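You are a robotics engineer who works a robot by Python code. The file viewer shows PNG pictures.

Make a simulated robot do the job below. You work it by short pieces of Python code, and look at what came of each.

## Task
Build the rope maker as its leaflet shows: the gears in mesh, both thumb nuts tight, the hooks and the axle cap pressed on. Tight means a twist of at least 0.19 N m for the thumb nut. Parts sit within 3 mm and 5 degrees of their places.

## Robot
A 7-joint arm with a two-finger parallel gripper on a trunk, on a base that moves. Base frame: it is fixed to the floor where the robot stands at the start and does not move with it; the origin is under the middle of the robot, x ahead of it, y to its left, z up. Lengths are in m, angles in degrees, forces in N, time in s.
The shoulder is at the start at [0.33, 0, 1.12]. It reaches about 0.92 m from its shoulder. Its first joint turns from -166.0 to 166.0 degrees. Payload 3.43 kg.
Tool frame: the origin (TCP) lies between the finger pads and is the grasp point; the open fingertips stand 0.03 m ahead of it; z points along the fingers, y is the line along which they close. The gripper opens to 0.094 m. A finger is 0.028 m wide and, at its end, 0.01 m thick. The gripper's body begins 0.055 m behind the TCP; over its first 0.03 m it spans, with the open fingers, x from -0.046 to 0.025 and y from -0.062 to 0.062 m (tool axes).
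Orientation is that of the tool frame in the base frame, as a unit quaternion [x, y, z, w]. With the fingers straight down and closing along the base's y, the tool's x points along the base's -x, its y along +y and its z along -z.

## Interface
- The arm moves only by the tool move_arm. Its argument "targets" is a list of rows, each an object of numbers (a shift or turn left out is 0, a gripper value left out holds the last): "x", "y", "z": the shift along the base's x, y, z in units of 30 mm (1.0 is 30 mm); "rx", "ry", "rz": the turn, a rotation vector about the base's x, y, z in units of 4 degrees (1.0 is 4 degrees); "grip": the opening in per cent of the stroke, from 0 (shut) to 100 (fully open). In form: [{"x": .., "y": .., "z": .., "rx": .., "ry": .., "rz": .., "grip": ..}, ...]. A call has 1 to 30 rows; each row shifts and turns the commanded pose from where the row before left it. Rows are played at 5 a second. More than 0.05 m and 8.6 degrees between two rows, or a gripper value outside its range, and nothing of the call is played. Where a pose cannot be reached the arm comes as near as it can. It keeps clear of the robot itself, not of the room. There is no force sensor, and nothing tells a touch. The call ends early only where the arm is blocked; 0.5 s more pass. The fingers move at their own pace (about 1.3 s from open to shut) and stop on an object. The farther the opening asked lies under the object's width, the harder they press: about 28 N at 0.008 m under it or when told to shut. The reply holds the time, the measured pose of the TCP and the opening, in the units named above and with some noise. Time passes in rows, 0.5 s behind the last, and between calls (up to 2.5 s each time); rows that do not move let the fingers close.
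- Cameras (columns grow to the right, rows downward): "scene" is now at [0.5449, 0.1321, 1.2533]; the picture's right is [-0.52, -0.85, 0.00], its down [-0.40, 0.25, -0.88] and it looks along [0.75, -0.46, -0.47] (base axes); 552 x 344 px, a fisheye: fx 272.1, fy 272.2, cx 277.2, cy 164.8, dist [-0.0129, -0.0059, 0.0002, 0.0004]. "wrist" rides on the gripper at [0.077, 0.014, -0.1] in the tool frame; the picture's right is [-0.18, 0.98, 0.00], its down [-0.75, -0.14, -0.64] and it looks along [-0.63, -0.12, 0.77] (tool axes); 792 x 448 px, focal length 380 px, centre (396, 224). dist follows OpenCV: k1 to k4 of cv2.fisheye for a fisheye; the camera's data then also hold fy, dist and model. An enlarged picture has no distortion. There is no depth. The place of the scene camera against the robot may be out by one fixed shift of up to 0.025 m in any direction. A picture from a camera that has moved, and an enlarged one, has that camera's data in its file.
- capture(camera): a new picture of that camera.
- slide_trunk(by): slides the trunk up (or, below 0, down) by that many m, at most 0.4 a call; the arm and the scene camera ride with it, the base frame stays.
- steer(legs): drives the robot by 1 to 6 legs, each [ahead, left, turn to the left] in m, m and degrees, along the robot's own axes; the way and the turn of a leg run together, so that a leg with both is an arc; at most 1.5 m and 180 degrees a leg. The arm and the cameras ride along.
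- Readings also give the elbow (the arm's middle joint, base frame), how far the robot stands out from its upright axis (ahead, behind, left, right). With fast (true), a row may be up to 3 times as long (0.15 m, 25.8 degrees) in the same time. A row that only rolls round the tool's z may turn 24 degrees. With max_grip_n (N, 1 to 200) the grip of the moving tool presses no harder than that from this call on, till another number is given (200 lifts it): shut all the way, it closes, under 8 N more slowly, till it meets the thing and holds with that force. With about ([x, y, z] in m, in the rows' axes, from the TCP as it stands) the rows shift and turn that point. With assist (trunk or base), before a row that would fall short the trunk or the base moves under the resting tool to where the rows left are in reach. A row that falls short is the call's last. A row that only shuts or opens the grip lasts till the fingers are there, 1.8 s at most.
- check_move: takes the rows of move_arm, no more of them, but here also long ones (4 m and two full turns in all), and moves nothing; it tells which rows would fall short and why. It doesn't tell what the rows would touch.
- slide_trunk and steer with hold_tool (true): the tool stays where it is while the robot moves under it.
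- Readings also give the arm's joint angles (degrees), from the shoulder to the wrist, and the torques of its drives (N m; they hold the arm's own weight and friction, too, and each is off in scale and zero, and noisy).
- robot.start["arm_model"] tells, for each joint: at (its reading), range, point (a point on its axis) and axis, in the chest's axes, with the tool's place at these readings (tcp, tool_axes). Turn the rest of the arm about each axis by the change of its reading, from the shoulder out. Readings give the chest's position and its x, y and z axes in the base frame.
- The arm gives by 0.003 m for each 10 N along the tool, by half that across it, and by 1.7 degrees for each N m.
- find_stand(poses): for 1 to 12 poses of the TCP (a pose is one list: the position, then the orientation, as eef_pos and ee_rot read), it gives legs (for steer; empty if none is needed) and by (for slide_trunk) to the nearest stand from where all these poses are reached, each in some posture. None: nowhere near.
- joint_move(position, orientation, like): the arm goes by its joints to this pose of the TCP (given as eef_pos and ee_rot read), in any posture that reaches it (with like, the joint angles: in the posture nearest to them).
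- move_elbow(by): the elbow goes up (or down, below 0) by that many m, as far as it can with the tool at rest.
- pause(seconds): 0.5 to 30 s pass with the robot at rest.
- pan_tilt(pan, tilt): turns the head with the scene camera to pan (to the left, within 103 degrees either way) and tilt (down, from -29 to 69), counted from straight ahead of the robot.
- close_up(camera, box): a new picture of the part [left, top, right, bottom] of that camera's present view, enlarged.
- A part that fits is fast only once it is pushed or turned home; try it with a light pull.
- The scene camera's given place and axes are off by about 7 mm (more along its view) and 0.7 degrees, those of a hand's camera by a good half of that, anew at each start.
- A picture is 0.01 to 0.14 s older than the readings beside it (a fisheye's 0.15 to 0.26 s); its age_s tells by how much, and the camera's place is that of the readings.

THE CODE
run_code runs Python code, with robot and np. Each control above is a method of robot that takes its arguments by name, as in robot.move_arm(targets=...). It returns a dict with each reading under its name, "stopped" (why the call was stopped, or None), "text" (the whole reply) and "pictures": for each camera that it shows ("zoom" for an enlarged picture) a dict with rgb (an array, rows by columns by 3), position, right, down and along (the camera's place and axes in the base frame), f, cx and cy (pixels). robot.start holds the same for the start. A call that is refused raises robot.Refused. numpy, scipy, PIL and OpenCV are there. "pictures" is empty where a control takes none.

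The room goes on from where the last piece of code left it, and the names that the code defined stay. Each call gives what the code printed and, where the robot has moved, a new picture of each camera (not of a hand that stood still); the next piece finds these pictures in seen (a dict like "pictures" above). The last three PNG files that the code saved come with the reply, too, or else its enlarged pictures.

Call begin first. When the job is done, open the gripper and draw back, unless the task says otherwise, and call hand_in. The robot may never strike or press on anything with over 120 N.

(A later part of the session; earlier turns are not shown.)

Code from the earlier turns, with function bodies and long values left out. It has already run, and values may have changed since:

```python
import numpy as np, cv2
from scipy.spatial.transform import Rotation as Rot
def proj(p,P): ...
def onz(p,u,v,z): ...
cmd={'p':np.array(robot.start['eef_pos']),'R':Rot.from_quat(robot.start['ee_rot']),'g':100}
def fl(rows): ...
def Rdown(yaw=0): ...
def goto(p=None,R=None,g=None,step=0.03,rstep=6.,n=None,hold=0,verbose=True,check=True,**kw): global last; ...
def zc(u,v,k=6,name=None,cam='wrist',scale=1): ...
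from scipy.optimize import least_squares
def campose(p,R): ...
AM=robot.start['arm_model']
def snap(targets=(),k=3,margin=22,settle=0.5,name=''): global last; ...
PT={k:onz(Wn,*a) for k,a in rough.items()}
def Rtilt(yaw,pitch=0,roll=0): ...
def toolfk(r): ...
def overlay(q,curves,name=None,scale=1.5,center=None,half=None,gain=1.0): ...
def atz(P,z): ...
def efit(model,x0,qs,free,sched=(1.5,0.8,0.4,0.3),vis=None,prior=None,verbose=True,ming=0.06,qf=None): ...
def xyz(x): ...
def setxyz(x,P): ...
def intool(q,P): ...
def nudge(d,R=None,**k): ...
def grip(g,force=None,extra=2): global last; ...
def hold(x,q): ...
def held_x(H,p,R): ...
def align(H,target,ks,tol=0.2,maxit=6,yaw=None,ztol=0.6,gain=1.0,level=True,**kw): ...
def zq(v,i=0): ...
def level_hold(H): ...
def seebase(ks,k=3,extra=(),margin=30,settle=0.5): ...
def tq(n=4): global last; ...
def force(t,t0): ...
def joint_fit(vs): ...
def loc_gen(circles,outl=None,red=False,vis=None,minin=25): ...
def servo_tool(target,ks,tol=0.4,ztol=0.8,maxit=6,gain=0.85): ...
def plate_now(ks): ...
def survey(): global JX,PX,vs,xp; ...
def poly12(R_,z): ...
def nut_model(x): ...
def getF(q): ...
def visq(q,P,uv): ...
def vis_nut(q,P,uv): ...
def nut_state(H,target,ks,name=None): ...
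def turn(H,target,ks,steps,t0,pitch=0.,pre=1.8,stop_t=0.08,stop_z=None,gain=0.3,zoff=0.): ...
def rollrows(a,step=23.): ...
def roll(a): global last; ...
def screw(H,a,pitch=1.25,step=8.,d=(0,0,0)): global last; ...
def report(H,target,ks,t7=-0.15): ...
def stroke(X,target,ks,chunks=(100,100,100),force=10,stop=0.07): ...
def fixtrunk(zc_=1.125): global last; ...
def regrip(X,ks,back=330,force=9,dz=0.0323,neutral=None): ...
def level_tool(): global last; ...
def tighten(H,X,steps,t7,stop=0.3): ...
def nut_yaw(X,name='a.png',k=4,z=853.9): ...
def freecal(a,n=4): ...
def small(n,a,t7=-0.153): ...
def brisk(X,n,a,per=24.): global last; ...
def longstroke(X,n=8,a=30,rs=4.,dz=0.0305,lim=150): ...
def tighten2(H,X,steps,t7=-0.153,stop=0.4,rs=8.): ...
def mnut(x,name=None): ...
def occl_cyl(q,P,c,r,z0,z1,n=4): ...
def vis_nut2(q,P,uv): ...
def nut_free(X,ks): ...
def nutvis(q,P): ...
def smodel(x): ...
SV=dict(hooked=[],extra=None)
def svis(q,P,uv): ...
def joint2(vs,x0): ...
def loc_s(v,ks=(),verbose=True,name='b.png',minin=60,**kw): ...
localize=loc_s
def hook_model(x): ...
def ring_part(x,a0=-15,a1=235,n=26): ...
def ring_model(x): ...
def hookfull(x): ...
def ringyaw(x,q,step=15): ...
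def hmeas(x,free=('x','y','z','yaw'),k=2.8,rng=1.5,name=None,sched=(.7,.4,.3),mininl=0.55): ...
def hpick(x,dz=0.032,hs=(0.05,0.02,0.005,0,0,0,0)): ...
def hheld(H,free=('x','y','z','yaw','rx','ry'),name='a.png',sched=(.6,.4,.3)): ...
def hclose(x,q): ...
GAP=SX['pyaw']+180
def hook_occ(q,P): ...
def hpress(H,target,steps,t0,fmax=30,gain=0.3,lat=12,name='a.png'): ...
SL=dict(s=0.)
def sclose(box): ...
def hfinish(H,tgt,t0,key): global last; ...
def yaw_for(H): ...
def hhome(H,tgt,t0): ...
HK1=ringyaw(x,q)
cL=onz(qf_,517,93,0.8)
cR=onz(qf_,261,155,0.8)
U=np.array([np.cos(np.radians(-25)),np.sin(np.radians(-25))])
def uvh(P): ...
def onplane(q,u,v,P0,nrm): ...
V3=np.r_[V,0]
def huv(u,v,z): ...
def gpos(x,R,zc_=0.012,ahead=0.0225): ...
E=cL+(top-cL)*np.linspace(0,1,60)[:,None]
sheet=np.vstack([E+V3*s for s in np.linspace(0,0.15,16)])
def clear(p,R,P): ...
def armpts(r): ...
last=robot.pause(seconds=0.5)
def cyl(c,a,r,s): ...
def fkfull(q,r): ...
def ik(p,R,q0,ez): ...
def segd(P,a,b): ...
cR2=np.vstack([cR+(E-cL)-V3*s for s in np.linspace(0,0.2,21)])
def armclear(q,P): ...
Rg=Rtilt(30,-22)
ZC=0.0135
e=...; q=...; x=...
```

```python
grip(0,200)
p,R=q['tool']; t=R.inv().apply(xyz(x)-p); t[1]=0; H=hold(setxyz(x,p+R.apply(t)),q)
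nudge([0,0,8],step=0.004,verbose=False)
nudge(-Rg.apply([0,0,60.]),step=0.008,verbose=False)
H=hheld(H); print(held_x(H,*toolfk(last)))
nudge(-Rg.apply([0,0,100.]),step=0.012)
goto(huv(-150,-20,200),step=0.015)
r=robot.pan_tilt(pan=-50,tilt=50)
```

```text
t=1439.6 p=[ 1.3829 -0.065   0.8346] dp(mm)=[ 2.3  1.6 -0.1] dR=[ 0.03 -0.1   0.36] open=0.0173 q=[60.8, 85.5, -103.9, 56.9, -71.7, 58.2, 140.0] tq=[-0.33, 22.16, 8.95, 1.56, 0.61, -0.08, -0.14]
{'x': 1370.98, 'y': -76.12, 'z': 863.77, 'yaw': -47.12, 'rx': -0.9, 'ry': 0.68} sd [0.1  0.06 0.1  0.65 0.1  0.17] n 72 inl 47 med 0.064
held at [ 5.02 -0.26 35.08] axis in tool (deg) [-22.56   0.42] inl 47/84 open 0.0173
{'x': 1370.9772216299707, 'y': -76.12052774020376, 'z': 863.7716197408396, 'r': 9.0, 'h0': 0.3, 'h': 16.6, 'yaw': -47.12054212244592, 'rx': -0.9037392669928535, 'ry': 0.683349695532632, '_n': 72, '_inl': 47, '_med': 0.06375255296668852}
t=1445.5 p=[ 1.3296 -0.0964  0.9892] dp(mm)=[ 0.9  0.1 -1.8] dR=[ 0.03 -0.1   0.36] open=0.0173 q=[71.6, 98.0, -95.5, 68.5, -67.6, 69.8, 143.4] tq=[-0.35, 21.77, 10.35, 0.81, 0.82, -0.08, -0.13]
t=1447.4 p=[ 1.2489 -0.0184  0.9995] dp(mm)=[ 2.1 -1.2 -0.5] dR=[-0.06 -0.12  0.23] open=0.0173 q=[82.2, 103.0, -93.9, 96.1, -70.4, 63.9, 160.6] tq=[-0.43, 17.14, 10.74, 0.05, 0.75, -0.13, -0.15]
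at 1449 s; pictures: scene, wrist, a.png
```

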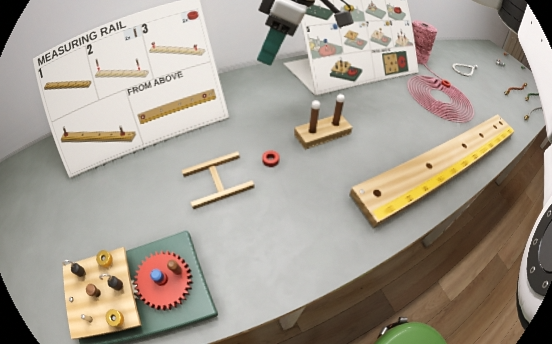

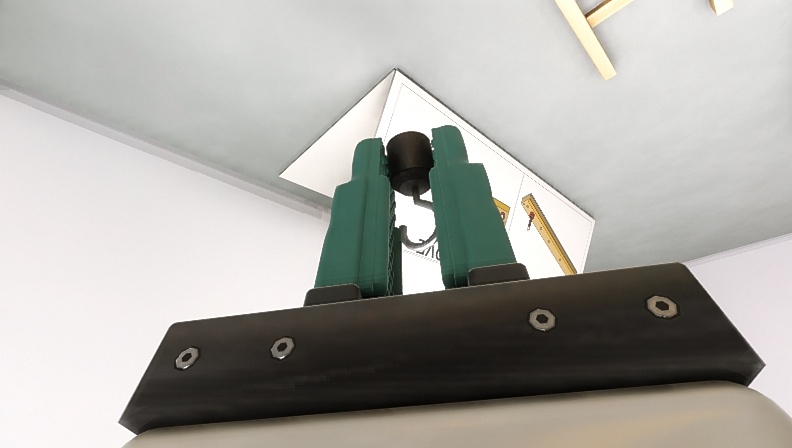

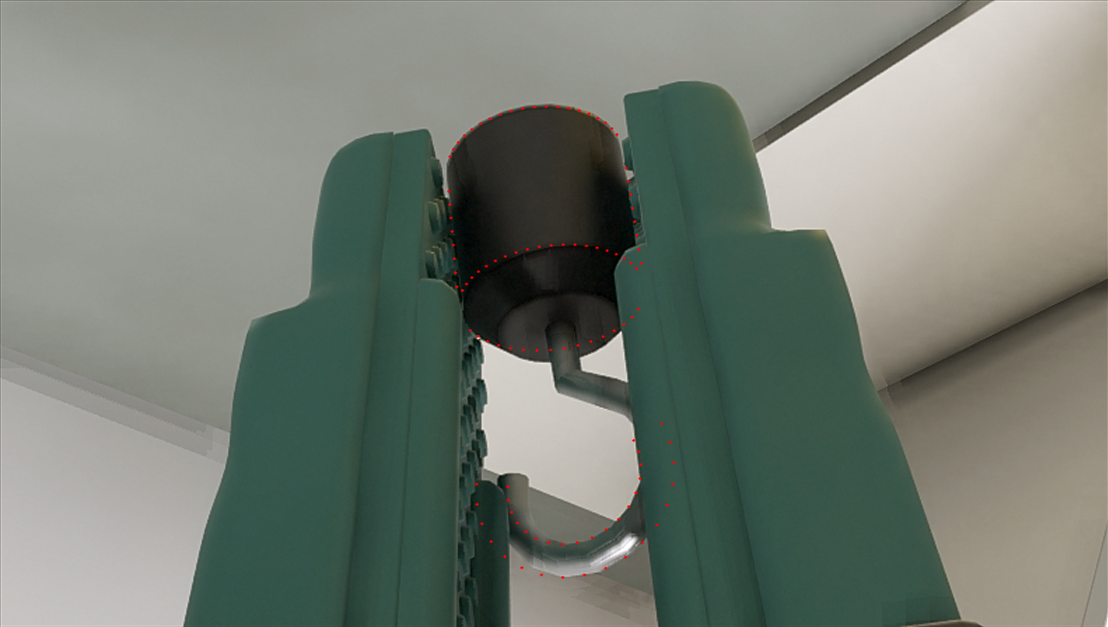

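```python
p,R=q['tool']; t=R.inv().apply(xyz(x)-p); t[1]=0; H=hold(setxyz(x,p+R.apply(t)),q)
goto([1.22,0.02,1.0],Rtilt(80,-22),step=0.015)
goto([1.12,0.12,0.98],Rtilt(144,-22),step=0.015)
goto([1.105,0.125,0.90],step=0.015)
H2=hheld(H,free=('x','y','z','yaw'),sched=(.4,.3)); print(H['t']*1e3,held_x(H,*toolfk(last)))
```

```text
t=1451.0 p=[1.2221 0.0189 1.0005] dp(mm)=[ 2.1 -1.1  0.5] dR=[-0.07 -0.   -0.17] open=0.0173 q=[77.9, 96.4, -89.7, 91.6, -63.5, 81.6, 112.2] tq=[-0.51, 18.68, 10.66, 0.92, 0.89, -0.04, -0.12]
t=1453.7 p=[1.1233 0.1184 0.9809] dp(mm)=[ 3.3 -1.6  0.9] dR=[0.13 0.01 0.03] open=0.0173 q=[71.3, 93.7, -88.6, 107.9, -64.9, 96.6, 73.7] tq=[-0.36, 16.03, 9.88, 1.58, 0.84, 0.11, -0.12]
t=1455.3 p=[1.1069 0.1242 0.901 ] dp(mm)=[ 1.9 -0.8  1. ] dR=[0.03 0.04 0.05] open=0.0173 q=[72.5, 87.7, -96.5, 111.1, -73.3, 90.9, 73.8] tq=[-0.59, 15.42, 9.75, 2.3, 0.81, 0.12, -0.17]
{'x': 1101.46, 'y': 128.82, 'z': 866.54, 'yaw': 81.07} sd [0.07 0.06 0.07 0.59] n 61 inl 40 med 0.084
held at [ 5.28 -0.13 34.37] axis in tool (deg) [-21.52  -0.03] inl 40/87 open 0.0173
Traceback (most recent call last):
  File "code175", line 5, in <module>
    H2=hheld(H,free=('x','y','z','yaw'),sched=(.4,.3)); print(H['t']*1e3,held_x(H,*toolfk(last)))
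  File "code153", line 7, in hheld
    if x['_inl']<0.5*nv: raise RuntimeError('bad fit')
                         ^^^^^^^^^^^^^^^^^^^^^^^^^^^^^
RuntimeError: bad fit
at 1456 s; pictures: scene, wrist, a.png
```

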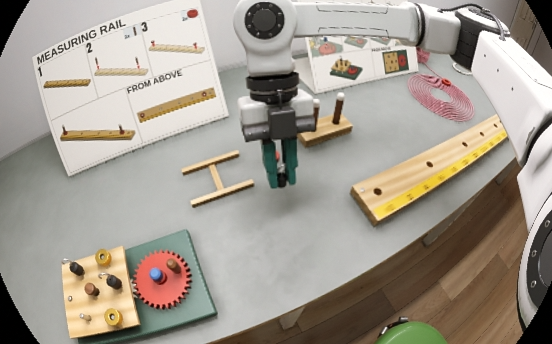

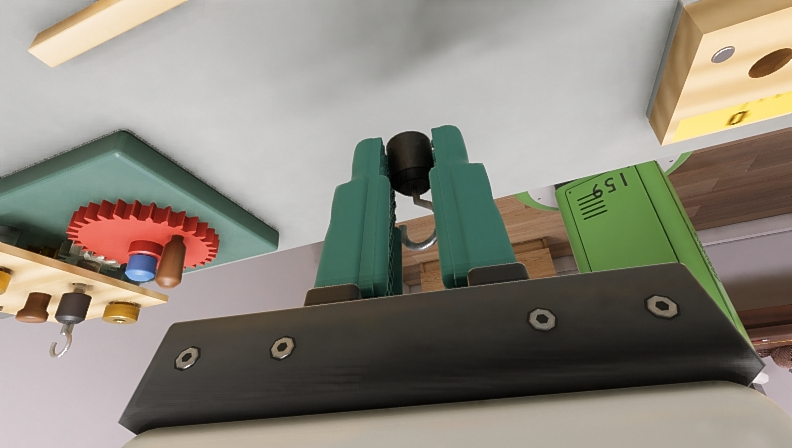

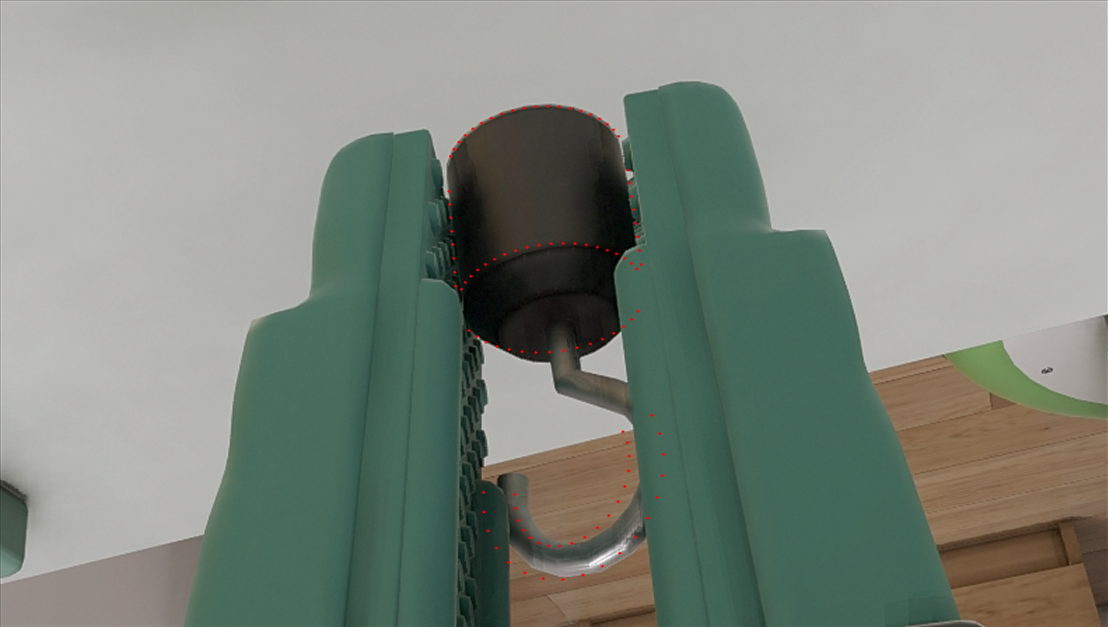

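```python
vv=snap(()); vv['pos'],vv['Rc']=campose(*toolfk(vv['r'])); qq=zq(vv,None); xh=held_x(H,*toolfk(vv['r']))
e1=onz(qq,290,248,0.8); e2=onz(qq,640,163,0.8); print('edge distance',U@(xyz(xh)-e1)[:2],U@(xyz(xh)-e2)[:2])
uv=proj(qq,xyz(xh)+[0,0,0.018]); vv['z'].append(zc(uv[0],uv[1],2.8)); qq=zq(vv,-1); best=None
for rx in (-2,0,2):
  for ry in (-2,0,2):
    xm=efit(hookfull,dict(xh,rx=xh['rx']+rx,ry=xh['ry']+ry),[qq],['x','y','z','rx','ry','yaw'],vis=visq,sched=(.8,.4,.3),verbose=False)
    if best is None or xm['_inl']>best['_inl']: best=xm
print(best); overlay(qq,[hookfull(best)[0]],'a.png',scale=1.4,gain=1.4)
assert U@(xyz(xh)-e1)[:2]>0.06
nudge([0,0,-(xh['z']-806)],step=0.008,verbose=False); t0=tq(3)
for i in range(14):
    nudge([0,0,-1.0],verbose=False); F=force(last['joint torques'],t0); xh=held_x(H,*toolfk(last)); print(round(xh['z'],1),np.round(F,1))
    if F[2]<-1.5: break
```

```text
edge distance 0.1701139317461884 0.17017596453389047
{'x': 1100.8891157251858, 'y': 129.61601773705738, 'z': 865.5864766715397, 'r': 9.0, 'h0': 0.3, 'h': 16.6, 'yaw': 81.5678561577695, 'rx': 0.7268034580776686, 'ry': -2.529099015632928, '_n': 75, '_inl': 49, '_med': 0.07377212660576223}
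805.4 [-0.2  0.3 -0.4]
804.2 [ 0.2  0.1 -0.6]
802.3 [-0.2 -0.2  0.1]
802.7 [ 0.   0.5 -1.4]
800.8 [ 0.1  0.1 -0.7]
801.0 [-0.1 -0.1  0.1]
800.6 [-0.4  0.5 -0.9]
800.6 [-0.4  0.6 -1.3]
800.2 [ 0.1  0.3 -6.9]
at 1464 s; pictures: scene, wrist, a.png
```

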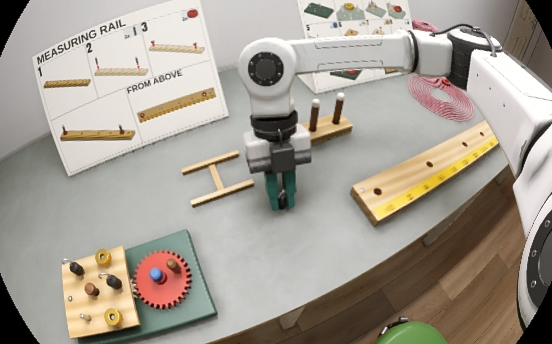

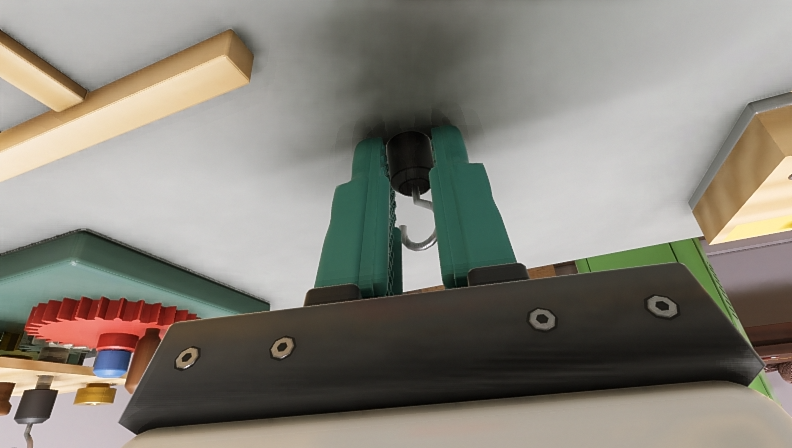

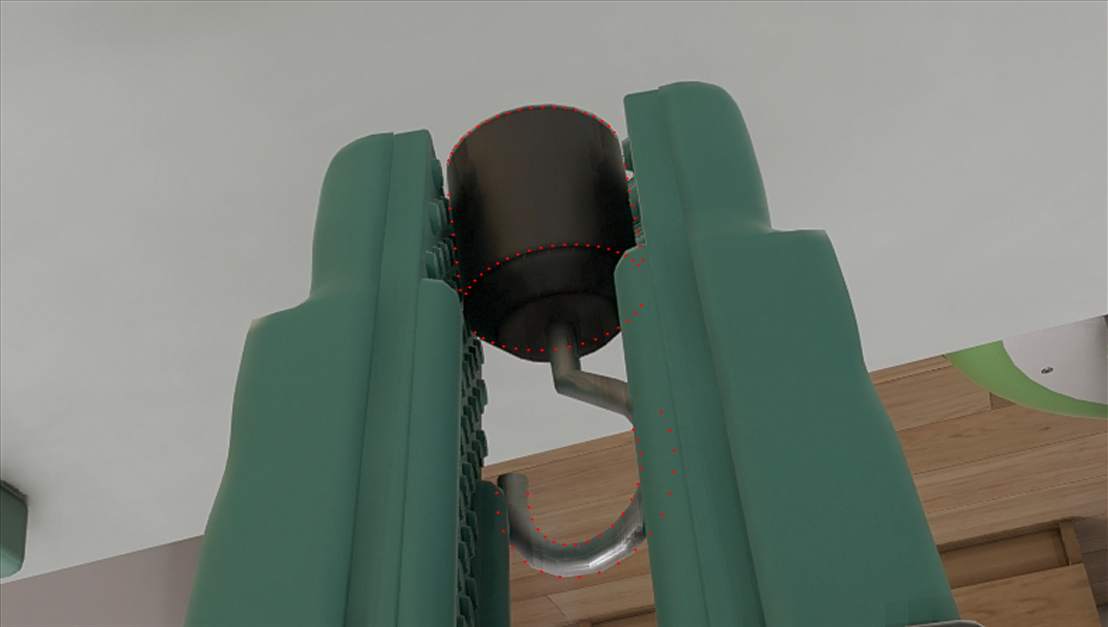

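```python
nudge([0,0,2.0],verbose=False); print(force(tq(1),t0))
r=robot.move_arm(targets=fl([dict(grip=g_) for g_ in (17,19,21,24,28,34)]+[dict(x=0)]*2)); last=r; cmd['g']=34
x,q=hmeas(dict(xh,z=800.,rx=0,ry=0),free=('x','y','z','yaw'),k=2.8,rng=2,name='a.png',mininl=0.35)
nudge(-cmd['R'].apply([0,0,70.]),step=0.008,verbose=False)
nudge([0,0,40],step=0.01)
```

```text
[-0.0567  0.0201 -1.5062]
{'x': 1098.9, 'y': 128.66, 'z': 799.94, 'yaw': 81.43, 'rx': 0, 'ry': 0} inl 82/108 in tool [ 4.72  0.2  35.43]
t=1472.1 p=[1.1289 0.1077 0.9392] dp(mm)=[ 2.7 -1.9  1.4] dR=[-0.12 -0.03  0.07] open=0.0324 q=[71.7, 91.1, -92.9, 106.5, -69.2, 94.3, 70.8] tq=[-0.2, 16.44, 10.01, 1.64, 0.91, 0.23, -0.16]
at 1472 s; pictures: scene, wrist, a.png
```

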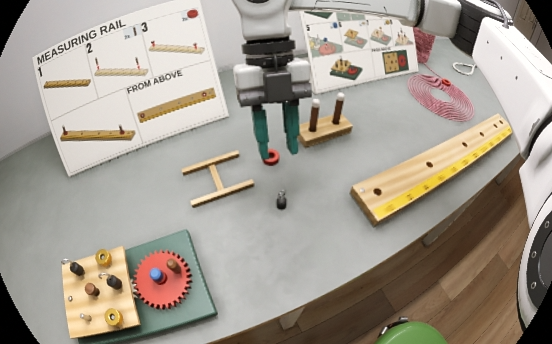

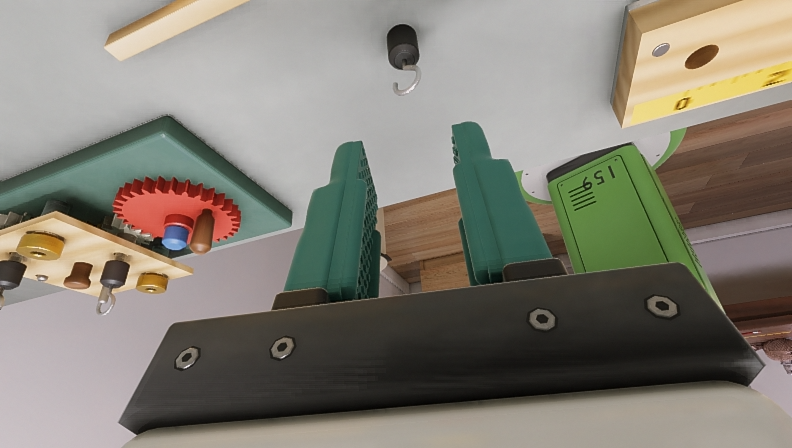

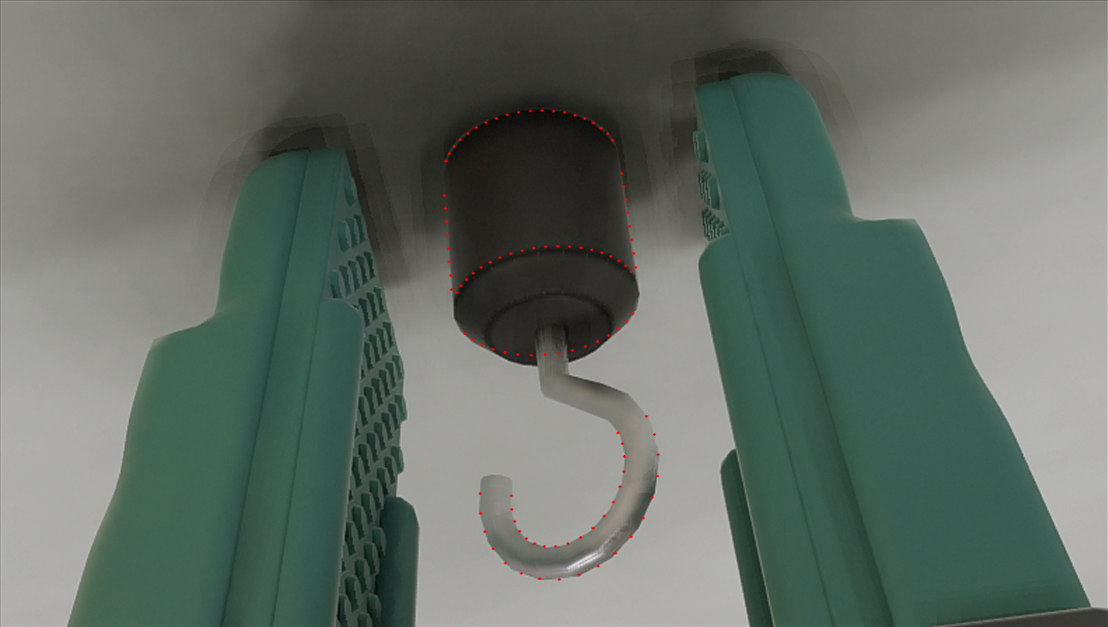

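```python
HK1b=dict(x,z=800.)
goto(atz(xyz(x),0.95),Rdown(-150),step=0.012)
goto(atz(xyz(x),0.92),Rdown(x['yaw']-180),g=36,step=0.012)
x,q=hpick(HK1b)
H=hclose(x,q); tA=H['t'].copy(); H=level_hold(H)
```

```text
t=1474.8 p=[1.1005 0.1263 0.95  ] dp(mm)=[ 1.6 -2.4  0. ] dR=[-0.11 -0.03  0.13] open=0.0324 q=[73.9, 92.7, -84.2, 125.5, -84.6, 93.2, 21.7] tq=[-0.13, 13.79, 9.46, 1.36, 0.5, 0.01, -0.17]
t=1476.9 p=[1.0996 0.1277 0.9189] dp(mm)=[ 0.7 -1.  -1.1] dR=[-0.16  0.01 -0.03] open=0.0343 q=[73.8, 89.4, -87.5, 126.1, -89.1, 92.5, -29.4] tq=[0.06, 14.22, 9.27, 2.07, 0.59, 0.04, -0.11]
{'x': 1099.01, 'y': 127.77, 'z': 800.0, 'yaw': 81.45, 'rx': 0, 'ry': 0} inl 91/108 in tool [  0.82  -0.91 119.87]
{'x': 1099.47, 'y': 128.08, 'z': 799.56, 'yaw': 81.43, 'rx': 0, 'ry': 0} inl 90/108 in tool [-0.03  0.34 82.98]
{'x': 1099.28, 'y': 127.84, 'z': 799.72, 'yaw': 81.29, 'rx': 0, 'ry': 0} inl 86/108 in tool [ 0.65 -1.09 51.33]
{'x': 1099.17, 'y': 127.78, 'z': 799.44, 'yaw': 81.15, 'rx': 0, 'ry': 0} inl 87/108 in tool [ 0.05 -0.9  37.14]
{'x': 1099.12, 'y': 127.99, 'z': 799.44, 'yaw': 81.45, 'rx': 0, 'ry': 0} inl 84/108 in tool [-0.9   0.03 34.26]
{'x': 1099.28, 'y': 127.9, 'z': 799.53, 'yaw': 81.4, 'rx': 0, 'ry': 0} inl 86/108 in tool [ 0.04  0.56 32.69]
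{'x': 1099.14, 'y': 127.91, 'z': 799.83, 'yaw': 81.48, 'rx': 0, 'ry': 0} inl 84/108 in tool [ 0.03  0.42 32.39]
t=1486.5 p=[1.0989 0.1263 0.8321] dp(mm)=[ 1.7 -2.7  1. ] dR=[-0.07  0.09 -0.03] open=0.017 q=[74.1, 82.9, -98.7, 125.0, -100.9, 87.1, -29.8] tq=[-0.18, 14.05, 9.19, 3.33, 0.58, 0.08, -0.17]
{'x': 1099.03, 'y': 127.53, 'z': 830.62, 'yaw': 81.12, 'rx': -0.2, 'ry': 0.07} sd [0.04 0.08 0.15 0.11 0.1  0.05] n 82 inl 72 med 0.028
held at [-0.07 -0.01 31.95] axis in tool (deg) [0.09 0.05] inl 72/88 open 0.017
at 1489 s; pictures: scene, wrist, a.png
```

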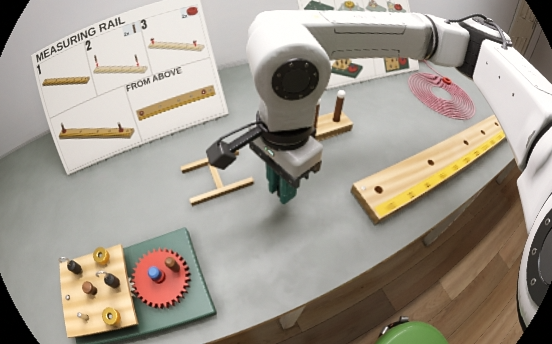

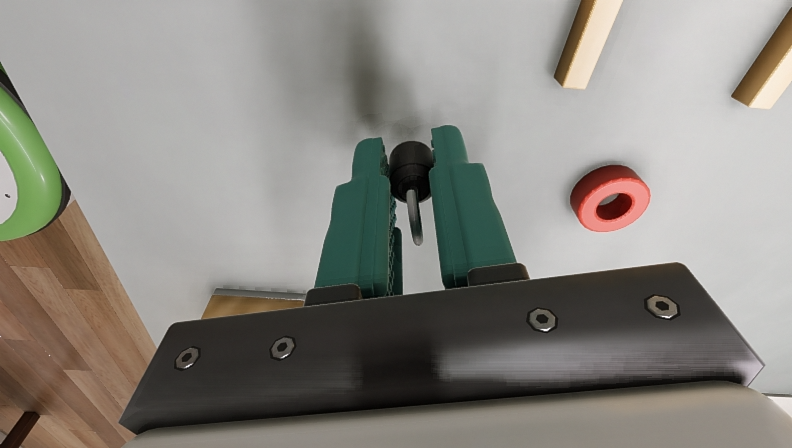

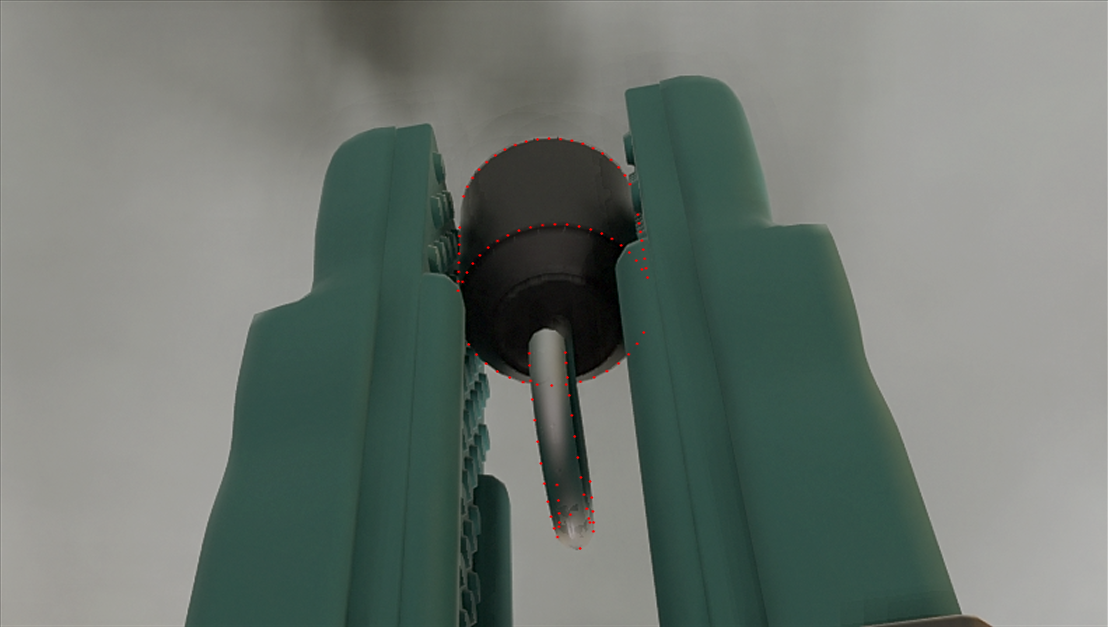

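```python
goto([1.13,0.13,1.0],step=0.02)
r=robot.pan_tilt(pan=0,tilt=50); print(r['stopped'])
yw=yaw_for(H); print(yw)
tgt=atz(PT['sN'],0.875)
goto([1.17,0.36,1.0],Rdown(yw))
goto(atz(tgt,0.995),step=0.02)
goto(atz(tgt,0.93),step=0.012)
H=hheld(H); print(tA*1e3,H['t']*1e3); H=level_hold(H); H['t']=(H['t']+tA)/2
ks=['sN','studN','studF','e1','e2','e3']
v=seebase(ks); p,R=localize(v,ks,name='b.png'); print(held_x(H,p,R))
```

```text
t=1491.1 p=[1.1318 0.1301 1.003 ] dp(mm)=[1.8 0.1 3. ] dR=[-0.07  0.09 -0.03] open=0.017 q=[70.2, 97.3, -79.2, 118.3, -78.5, 96.0, -32.1] tq=[-0.22, 14.16, 9.24, 0.57, 0.51, 0.01, -0.14]
None
-115.14039082980378
t=1494.7 p=[1.1712 0.3574 1.0029] dp(mm)=[ 1.2 -2.6  2.9] dR=[-0.1  -0.06  0.07] open=0.017 q=[32.4, 103.2, -86.5, 106.0, -76.5, 89.8, 8.8] tq=[0.09, 16.26, 10.21, 0.31, 0.52, 0.03, -0.14]
t=1496.5 p=[1.1602 0.491  0.9975] dp(mm)=[ 1.8 -4.6  2.5] dR=[ 0.16 -0.04  0.07] open=0.017 q=[11.5, 103.6, -90.2, 94.0, -76.5, 88.6, 17.2] tq=[-0.23, 17.29, 10.69, 0.46, 0.5, -0.01, -0.13]
t=1498.0 p=[1.1601 0.4924 0.9308] dp(mm)=[ 1.7 -3.2  0.8] dR=[ 0.16 -0.04  0.07] open=0.017 q=[11.2, 98.6, -95.2, 95.4, -81.9, 83.8, 18.3] tq=[0.1, 18.24, 10.51, 1.16, 0.51, 0.02, -0.12]
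{'x': 1160.57, 'y': 492.05, 'z': 899.93, 'yaw': 65.24, 'rx': 0.32, 'ry': -0.03} sd [0.05 0.07 0.15 0.16 0.1  0.07] n 80 inl 69 med 0.037
held at [ 0.38  0.07 31.42] axis in tool (deg) [-0.04  0.03] inl 69/87 open 0.017
[-0.0665 -0.0131 31.9469] [ 0.377   0.0677 31.4193]
{'x': -0.77, 'y': 0.3, 'z': 0.4, 'u': 0.03, 'v': -0.01, 'w': 0.09} sd [0.08 0.05 0.05 0.02 0.02 0.01] n 217 inl 159 med 0.027
{'x': -0.77, 'y': 0.3, 'z': 0.4, 'u': 0.03, 'v': -0.01, 'w': 0.09} sd [0.08 0.05 0.05 0.02 0.02 0.01] n 217 inl 160 med 0.027
{'x': 1159.7967989971066, 'y': 492.16827238504203, 'z': 900.0275328383458, 'r': 9.0, 'h0': 0.3, 'h': 16.6, 'yaw': 65.32458675224979, 'rx': 0.29262700719206314, 'ry': -0.052681013303234527, '_n': 80, '_inl': 69, '_med': 0.03724134998793378}
at 1500 s; pictures: scene, wrist, a.png, b.png
```

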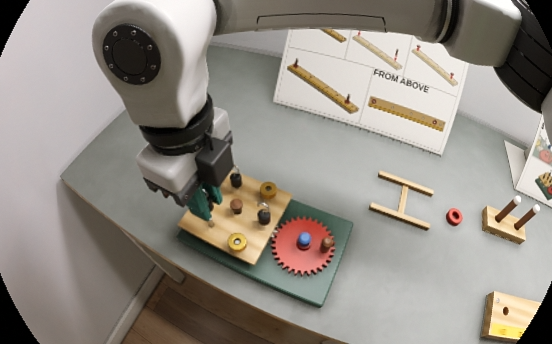

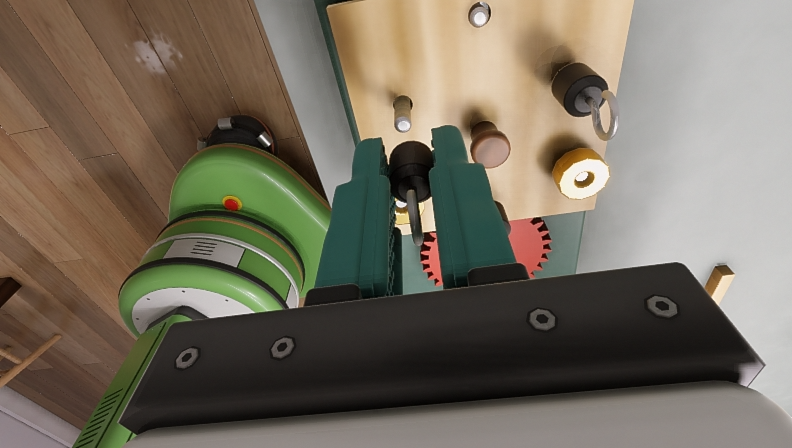

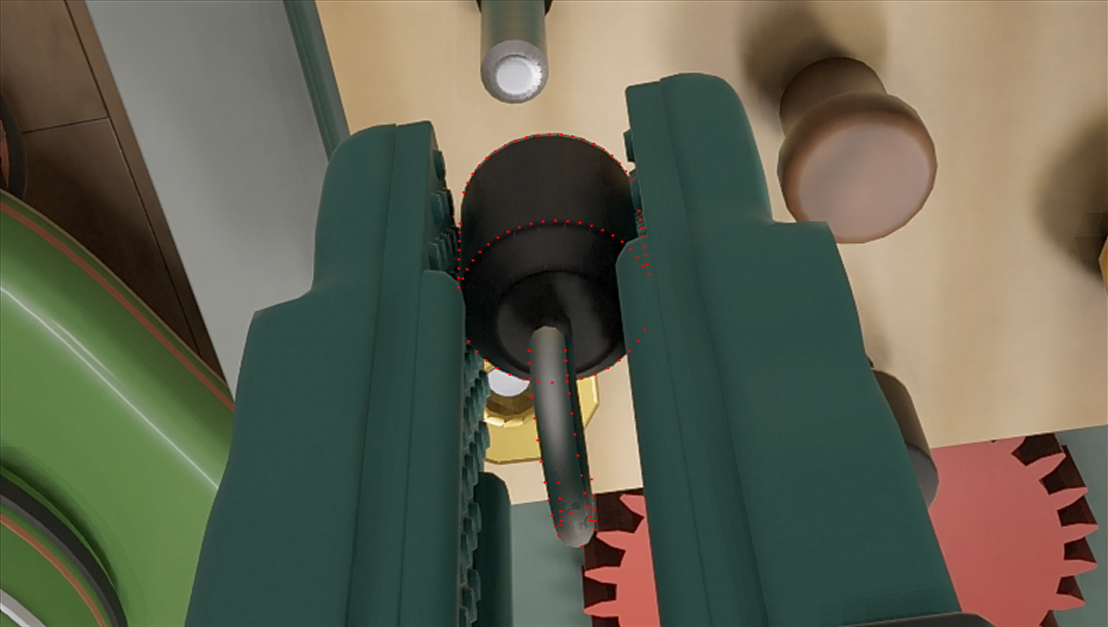

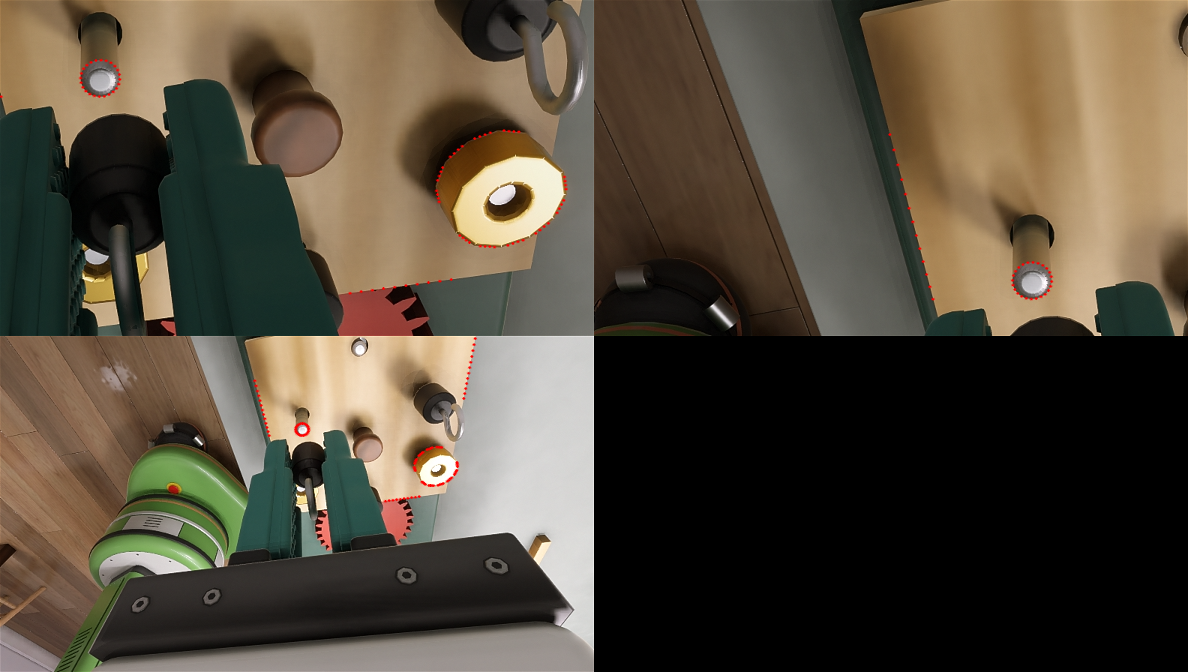

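```python
SL['s']=0.
v,p,R,xh=align(H,atz(tgt,0.884),ks,tol=0.6,maxit=3,ztol=1.5,gain=0.9,yaw=GAP)
v,p,R,xh=align(H,tgt,ks,tol=0.3,maxit=7,gain=0.6,ztol=0.8)
t0=tq(3)
v,p,R,xm=hpress(H,tgt,[1.5]*6+[2]*8,t0,fmax=5)
```

```text
err [ -1.37   3.44 -16.01] tilt 0.29 -0.05 yaw 65.32 cmd-act [-1.25  3.73 -1.7 ] 0
err [ 0.7  -0.15 -1.86] tilt 0.26 -0.04 yaw 64.81 cmd-act [-0.42  3.22 -1.95] 0
err [-0.55 -0.28 -0.48] tilt 0.23 0.02 yaw 64.77 cmd-act [-1.08  2.94 -2.24] 0
err [-0.57 -0.28 -9.5 ] tilt 0.23 0.01 yaw 64.77 cmd-act [-1.09  2.94 -2.27] 0
err [ 0.15 -0.01 -5.01] tilt 0.21 -0.02 yaw 64.78 cmd-act [-0.69  3.03 -3.48] 0
err [-0.28 -0.15 -0.94] tilt 0.23 -0.0 yaw 64.77 cmd-act [-1.04  2.89 -2.41] 0
err [-0.55 -0.24 -0.54] tilt 0.2 0.05 yaw 64.74 cmd-act [-1.51  2.7  -2.58] 0
err [-0.54 -0.23 -0.55] tilt 0.2 0.05 yaw 64.74 cmd-act [-1.83  2.56 -2.92] 0
err [ 0.34 -0.27 -0.11] tilt 0.23 0.01 yaw 64.76 cmd-act [-1.25  2.4  -2.8 ] 0
err [0.17 0.67 0.32] tilt 0.23 0.02 yaw 64.76 cmd-act [-1.22  3.17 -2.45] 0
z 872.51 (slip 0.11 inl 70) tilt -0.0 0.2 xy [0.68 0.58] cmd-act [-0.68  3.29 -1.67] F [ 0.  -0.1  0.3] loc 117/155
z 870.94 (slip 0.10 inl 71) tilt -0.0 0.1 xy [0.43 0.5 ] cmd-act [-0.7   3.38 -1.6 ] F [ 0.  -0.1  0.3] loc 124/165
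z 869.48 (slip 0.16 inl 71) tilt -0.1 0.2 xy [ 0.15 -0.56] cmd-act [-0.85  2.46 -1.58] F [ 0.  -0.1  0.2] loc 135/173
z 868.74 (slip 0.14 inl 73) tilt -0.1 0.2 xy [-0.26 -0.6 ] cmd-act [-1.24  2.25 -2.37] F [ 0.   0.1 -0.2] loc 138/180
z 867.92 (slip 0.15 inl 74) tilt -0.2 0.3 xy [-0.59 -0.71] cmd-act [-1.66  1.96 -3.03] F [0.1 0.  0.2] loc 114/158
z 865.65 (slip 0.23 inl 71) tilt -0.2 0.3 xy [-0.4   0.16] cmd-act [-1.62  2.63 -2.18] F [ 0.  -0.2  0.1] loc 110/158
z 863.84 (slip 0.29 inl 72) tilt -0.4 0.4 xy [0.15 0.01] cmd-act [-1.2   2.51 -2.31] F [-0.  -0.1  0.3] loc 114/161
z 862.04 (slip 0.24 inl 68) tilt -0.2 0.3 xy [-0.27  0.82] cmd-act [-1.58  3.36 -2.56] F [-0.2 -0.4  0. ] loc 101/147
z 859.48 (slip 0.15 inl 62) tilt -0.1 0.3 xy [0.11 0.51] cmd-act [-1.28  3.27 -2.09] F [-0.2 -0.2  0.2] loc 94/123
z 859.77 (slip 0.19 inl 65) tilt -0.2 0.1 xy [0.01 0.04] cmd-act [-1.24  2.94 -4.34] F [-1.9 -0.3 -4.4] loc 95/126
z 859.60 (slip 0.16 inl 64) tilt -0.3 0.1 xy [-0.   -0.17] cmd-act [-1.24  2.66 -6.2 ] F [-2.3  1.2 -9.8] loc 93/126
at 1524 s; pictures: scene, wrist, b.png, a.png
```

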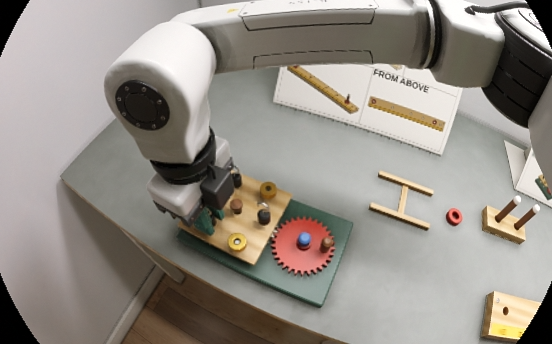

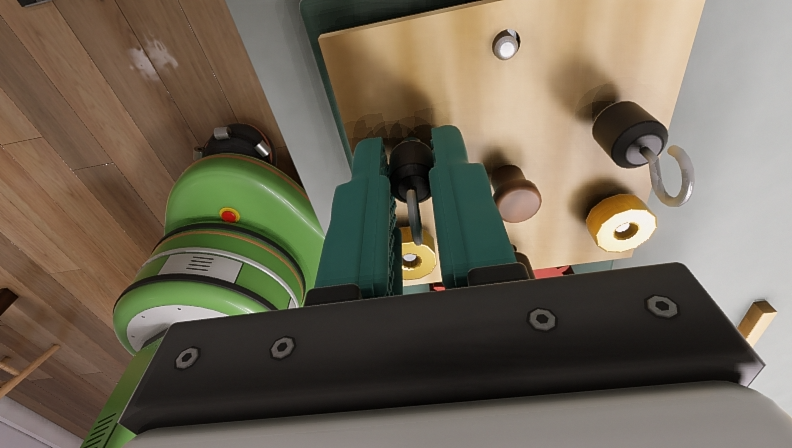

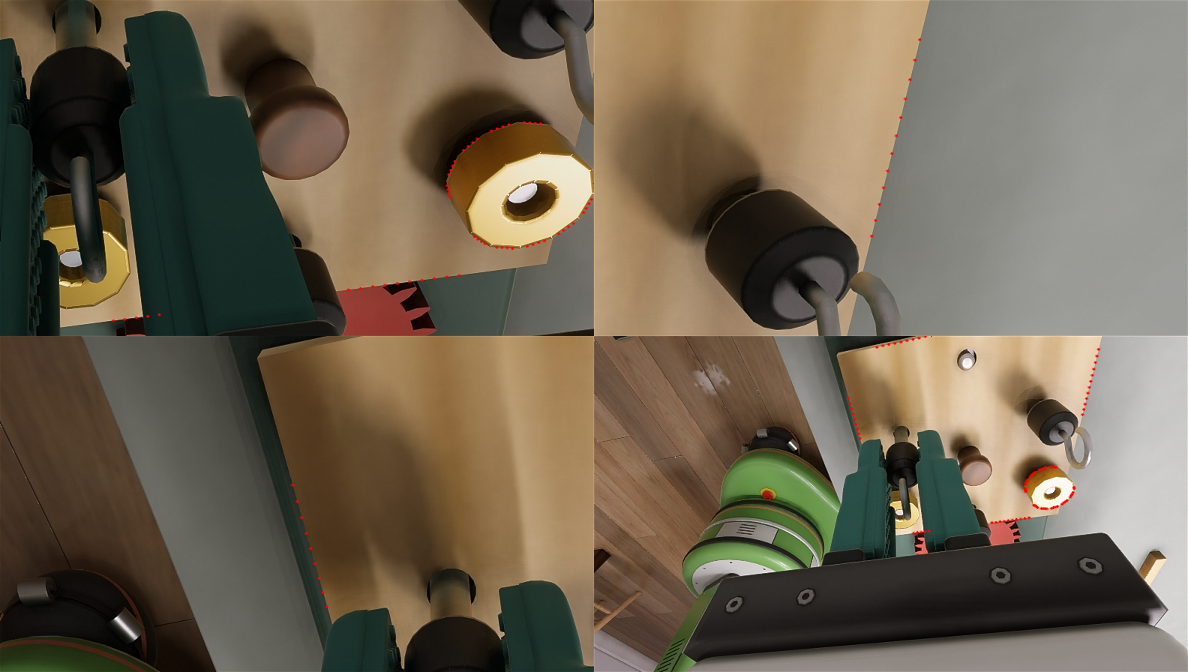

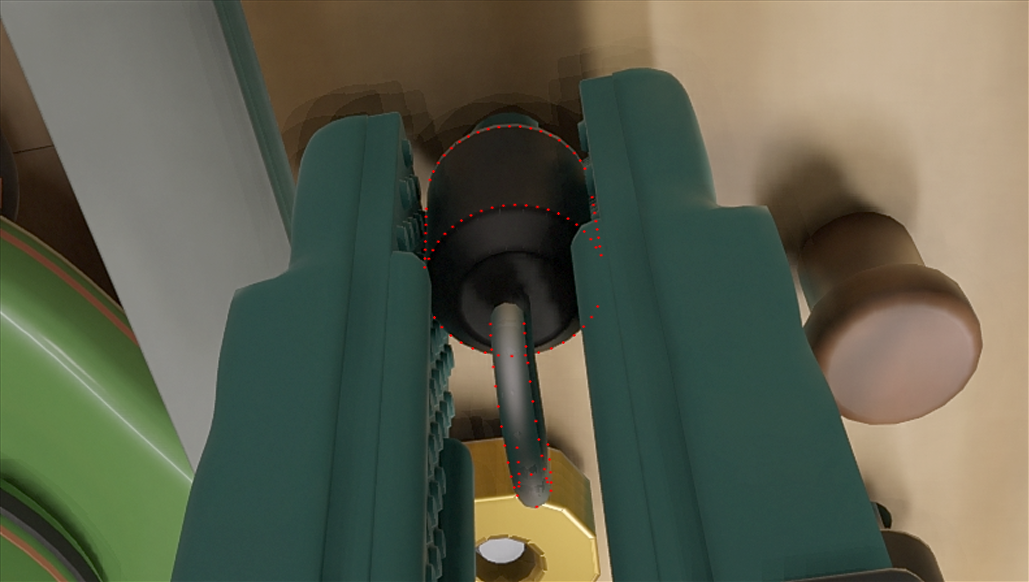

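```python
def hfinish(H,tgt,t0,key,g=32):
    global last
    v,p,R,xm=hpress(H,tgt,[2,2,2,1.5,1.5,1,1],t0,fmax=12)
    for i in range(6):
        F=force(last['joint torques'],t0)
        if F[2]>-3.2: break
        v,p,R,xm=hpress(H,tgt,[-min(2.5,-F[2]/3.)],t0,fmax=30)
    grip(g)
    v=seebase(ks); SV['hooked'].append(key); p,R=localize(v,ks,verbose=False,name=None)
    uv=proj(zq(v,None),xyz(xm)+[0,0,0.018]); v['z'].append(zc(uv[0],uv[1],2.8)); q=zq(v,-1)
    x=efit(hookfull,dict(xm,x=tgt[0]*1e3,y=tgt[1]*1e3,rx=0,ry=0),[q],['x','y','z','yaw'],vis=visq,sched=(.8,.4,.3))
    overlay(q,[hookfull(x)[0]],'a.png',scale=1.3,gain=1.4); print('off shaft',np.round((xyz(x)-tgt)[:2]*1e3,2),'tool',np.round(intool(q,xyz(x)),2))
    nudge([0,0,25],step=0.005,verbose=False); nudge([0,0,70],step=0.012)
    return x
ok=hhome(H,tgt,t0); print(ok)
if ok: HN=hfinish(H,tgt,t0,'N',g=27)
```

```text
z 859.63 (slip 0.17 inl 62) tilt -0.3 0.1 xy [ 0.02 -0.2 ] cmd-act [-1.21  2.61 -7.22] F [-2.2  1.3 -9.8] loc 98/128
z 858.99 (slip -0.55 inl 64) tilt 0.4 -0.3 xy [-0.08 -0.34] cmd-act [-1.41  2.25 -8.3 ] F [  0.4   3.6 -14.4] loc 93/125
z 858.97 (slip -0.50 inl 65) tilt 0.5 -0.3 xy [-0.08 -0.32] cmd-act [-1.43  2.25 -9.24] F [  0.1   2.1 -14. ] loc 92/123
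z 858.97 (slip -0.51 inl 66) tilt 0.5 -0.3 xy [-0.09 -0.34] cmd-act [ -1.47   2.17 -10.25] F [  0.1   1.9 -16. ] loc 97/123
z 858.94 (slip -0.51 inl 63) tilt 0.5 -0.3 xy [-0.09 -0.36] cmd-act [-1.49  2.02 -7.71] F [  0.    1.4 -11.9] loc 96/123
z 859.62 (slip 0.14 inl 62) tilt -0.4 0.1 xy [ 0.   -0.39] cmd-act [-1.33  1.9  -5.24] F [-2.2  0.7 -7.5] loc 97/126
z 859.06 (slip -0.48 inl 66) tilt 0.3 -0.4 xy [ 0.26 -0.71] cmd-act [-1.07  1.39 -2.81] F [-1.5  1.3 -3.3] loc 98/126
-- pull from 859.0591680940763
z 859.10 (slip -0.51 inl 66) tilt 0.4 -0.4 xy [ 0.47 -0.65] cmd-act [-0.8   1.27 -1.98] F [-2.3  0.5 -1.1] loc 95/125
z 859.38 (slip -0.53 inl 63) tilt 0.4 -0.4 xy [ 0.44 -0.64] cmd-act [-0.71  1.06 -1.39] F [-0.5  0.4  0.5] loc 96/127
z 860.34 (slip -0.52 inl 65) tilt 0.5 -0.3 xy [ 0.05 -0.76] cmd-act [-1.03  0.76 -1.44] F [0.1 0.  0.6] loc 88/122
z 860.44 (slip -0.51 inl 62) tilt 0.5 -0.3 xy [-0.1  -0.15] cmd-act [-1.17  1.22 -0.62] F [ 0.4 -1.   4.4] loc 99/128
True
z 861.20 (slip 0.30 inl 63) tilt -0.3 0.5 xy [-0.35  0.28] cmd-act [-1.5   1.73 -2.58] F [ 0.3 -2.1 -1.3] loc 97/126
z 859.61 (slip 0.20 inl 63) tilt -0.3 0.2 xy [-0.18  0.2 ] cmd-act [-1.34  1.64 -3.08] F [-0.  -1.9 -3.3] loc 88/124
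z 859.66 (slip 0.17 inl 65) tilt -0.3 0.1 xy [-0.11  0.17] cmd-act [-1.28  1.7  -5.15] F [-2.  -2.  -7.6] loc 94/126
z 859.66 (slip 0.20 inl 66) tilt -0.4 0.3 xy [-0.19  0.1 ] cmd-act [-1.48  1.59 -6.63] F [ 0.3  0.1 -9.4] loc 94/120
z 859.61 (slip 0.18 inl 64) tilt -0.4 0.3 xy [-0.2   0.08] cmd-act [-1.56  1.6  -8.11] F [  0.5   0.8 -13.7] loc 93/120
z 859.69 (slip 0.19 inl 64) tilt -0.3 0.3 xy [-0.21  0.11] cmd-act [-1.62  1.71 -5.67] F [ 0.3 -1.1 -9.6] loc 94/120
z 859.79 (slip 0.21 inl 64) tilt -0.3 0.2 xy [-0.16  0.18] cmd-act [-1.59  1.85 -3.25] F [-1.8 -1.9 -5.3] loc 92/124
z 859.84 (slip 0.22 inl 64) tilt -0.2 0.3 xy [-0.25  0.28] cmd-act [-1.78  2.05 -1.53] F [-0.  -2.3 -1.1] loc 96/122
t=1552.5 p=[1.1595 0.4942 0.8892] dp(mm)=[ 2.7 -2.9 -0.6] dR=[0.  0.  0.2] open=0.0252 q=[10.3, 95.6, -98.6, 95.3, -85.2, 80.9, 19.6] tq=[-0.42, 18.49, 10.41, 1.18, 0.56, 0.06, -0.15]
{'x': 1158.64, 'y': 495.68, 'z': 859.56, 'yaw': 64.53} sd [0.04 0.07 0.13 0.11] n 105 inl 85 med 0.041
off shaft [0.22 0.07] tool [ 1.97 -0.72 31.19]
t=1556.0 p=[1.1603 0.4956 0.9861] dp(mm)=[ 3.5 -1.5  1.3] dR=[0.1  0.06 0.2 ] open=0.0252 q=[11.0, 103.1, -91.5, 93.8, -77.0, 87.6, 17.9] tq=[-0.52, 18.15, 10.25, 0.03, 0.59, 0.13, -0.16]
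at 1556 s; pictures: scene, wrist, a.png
```

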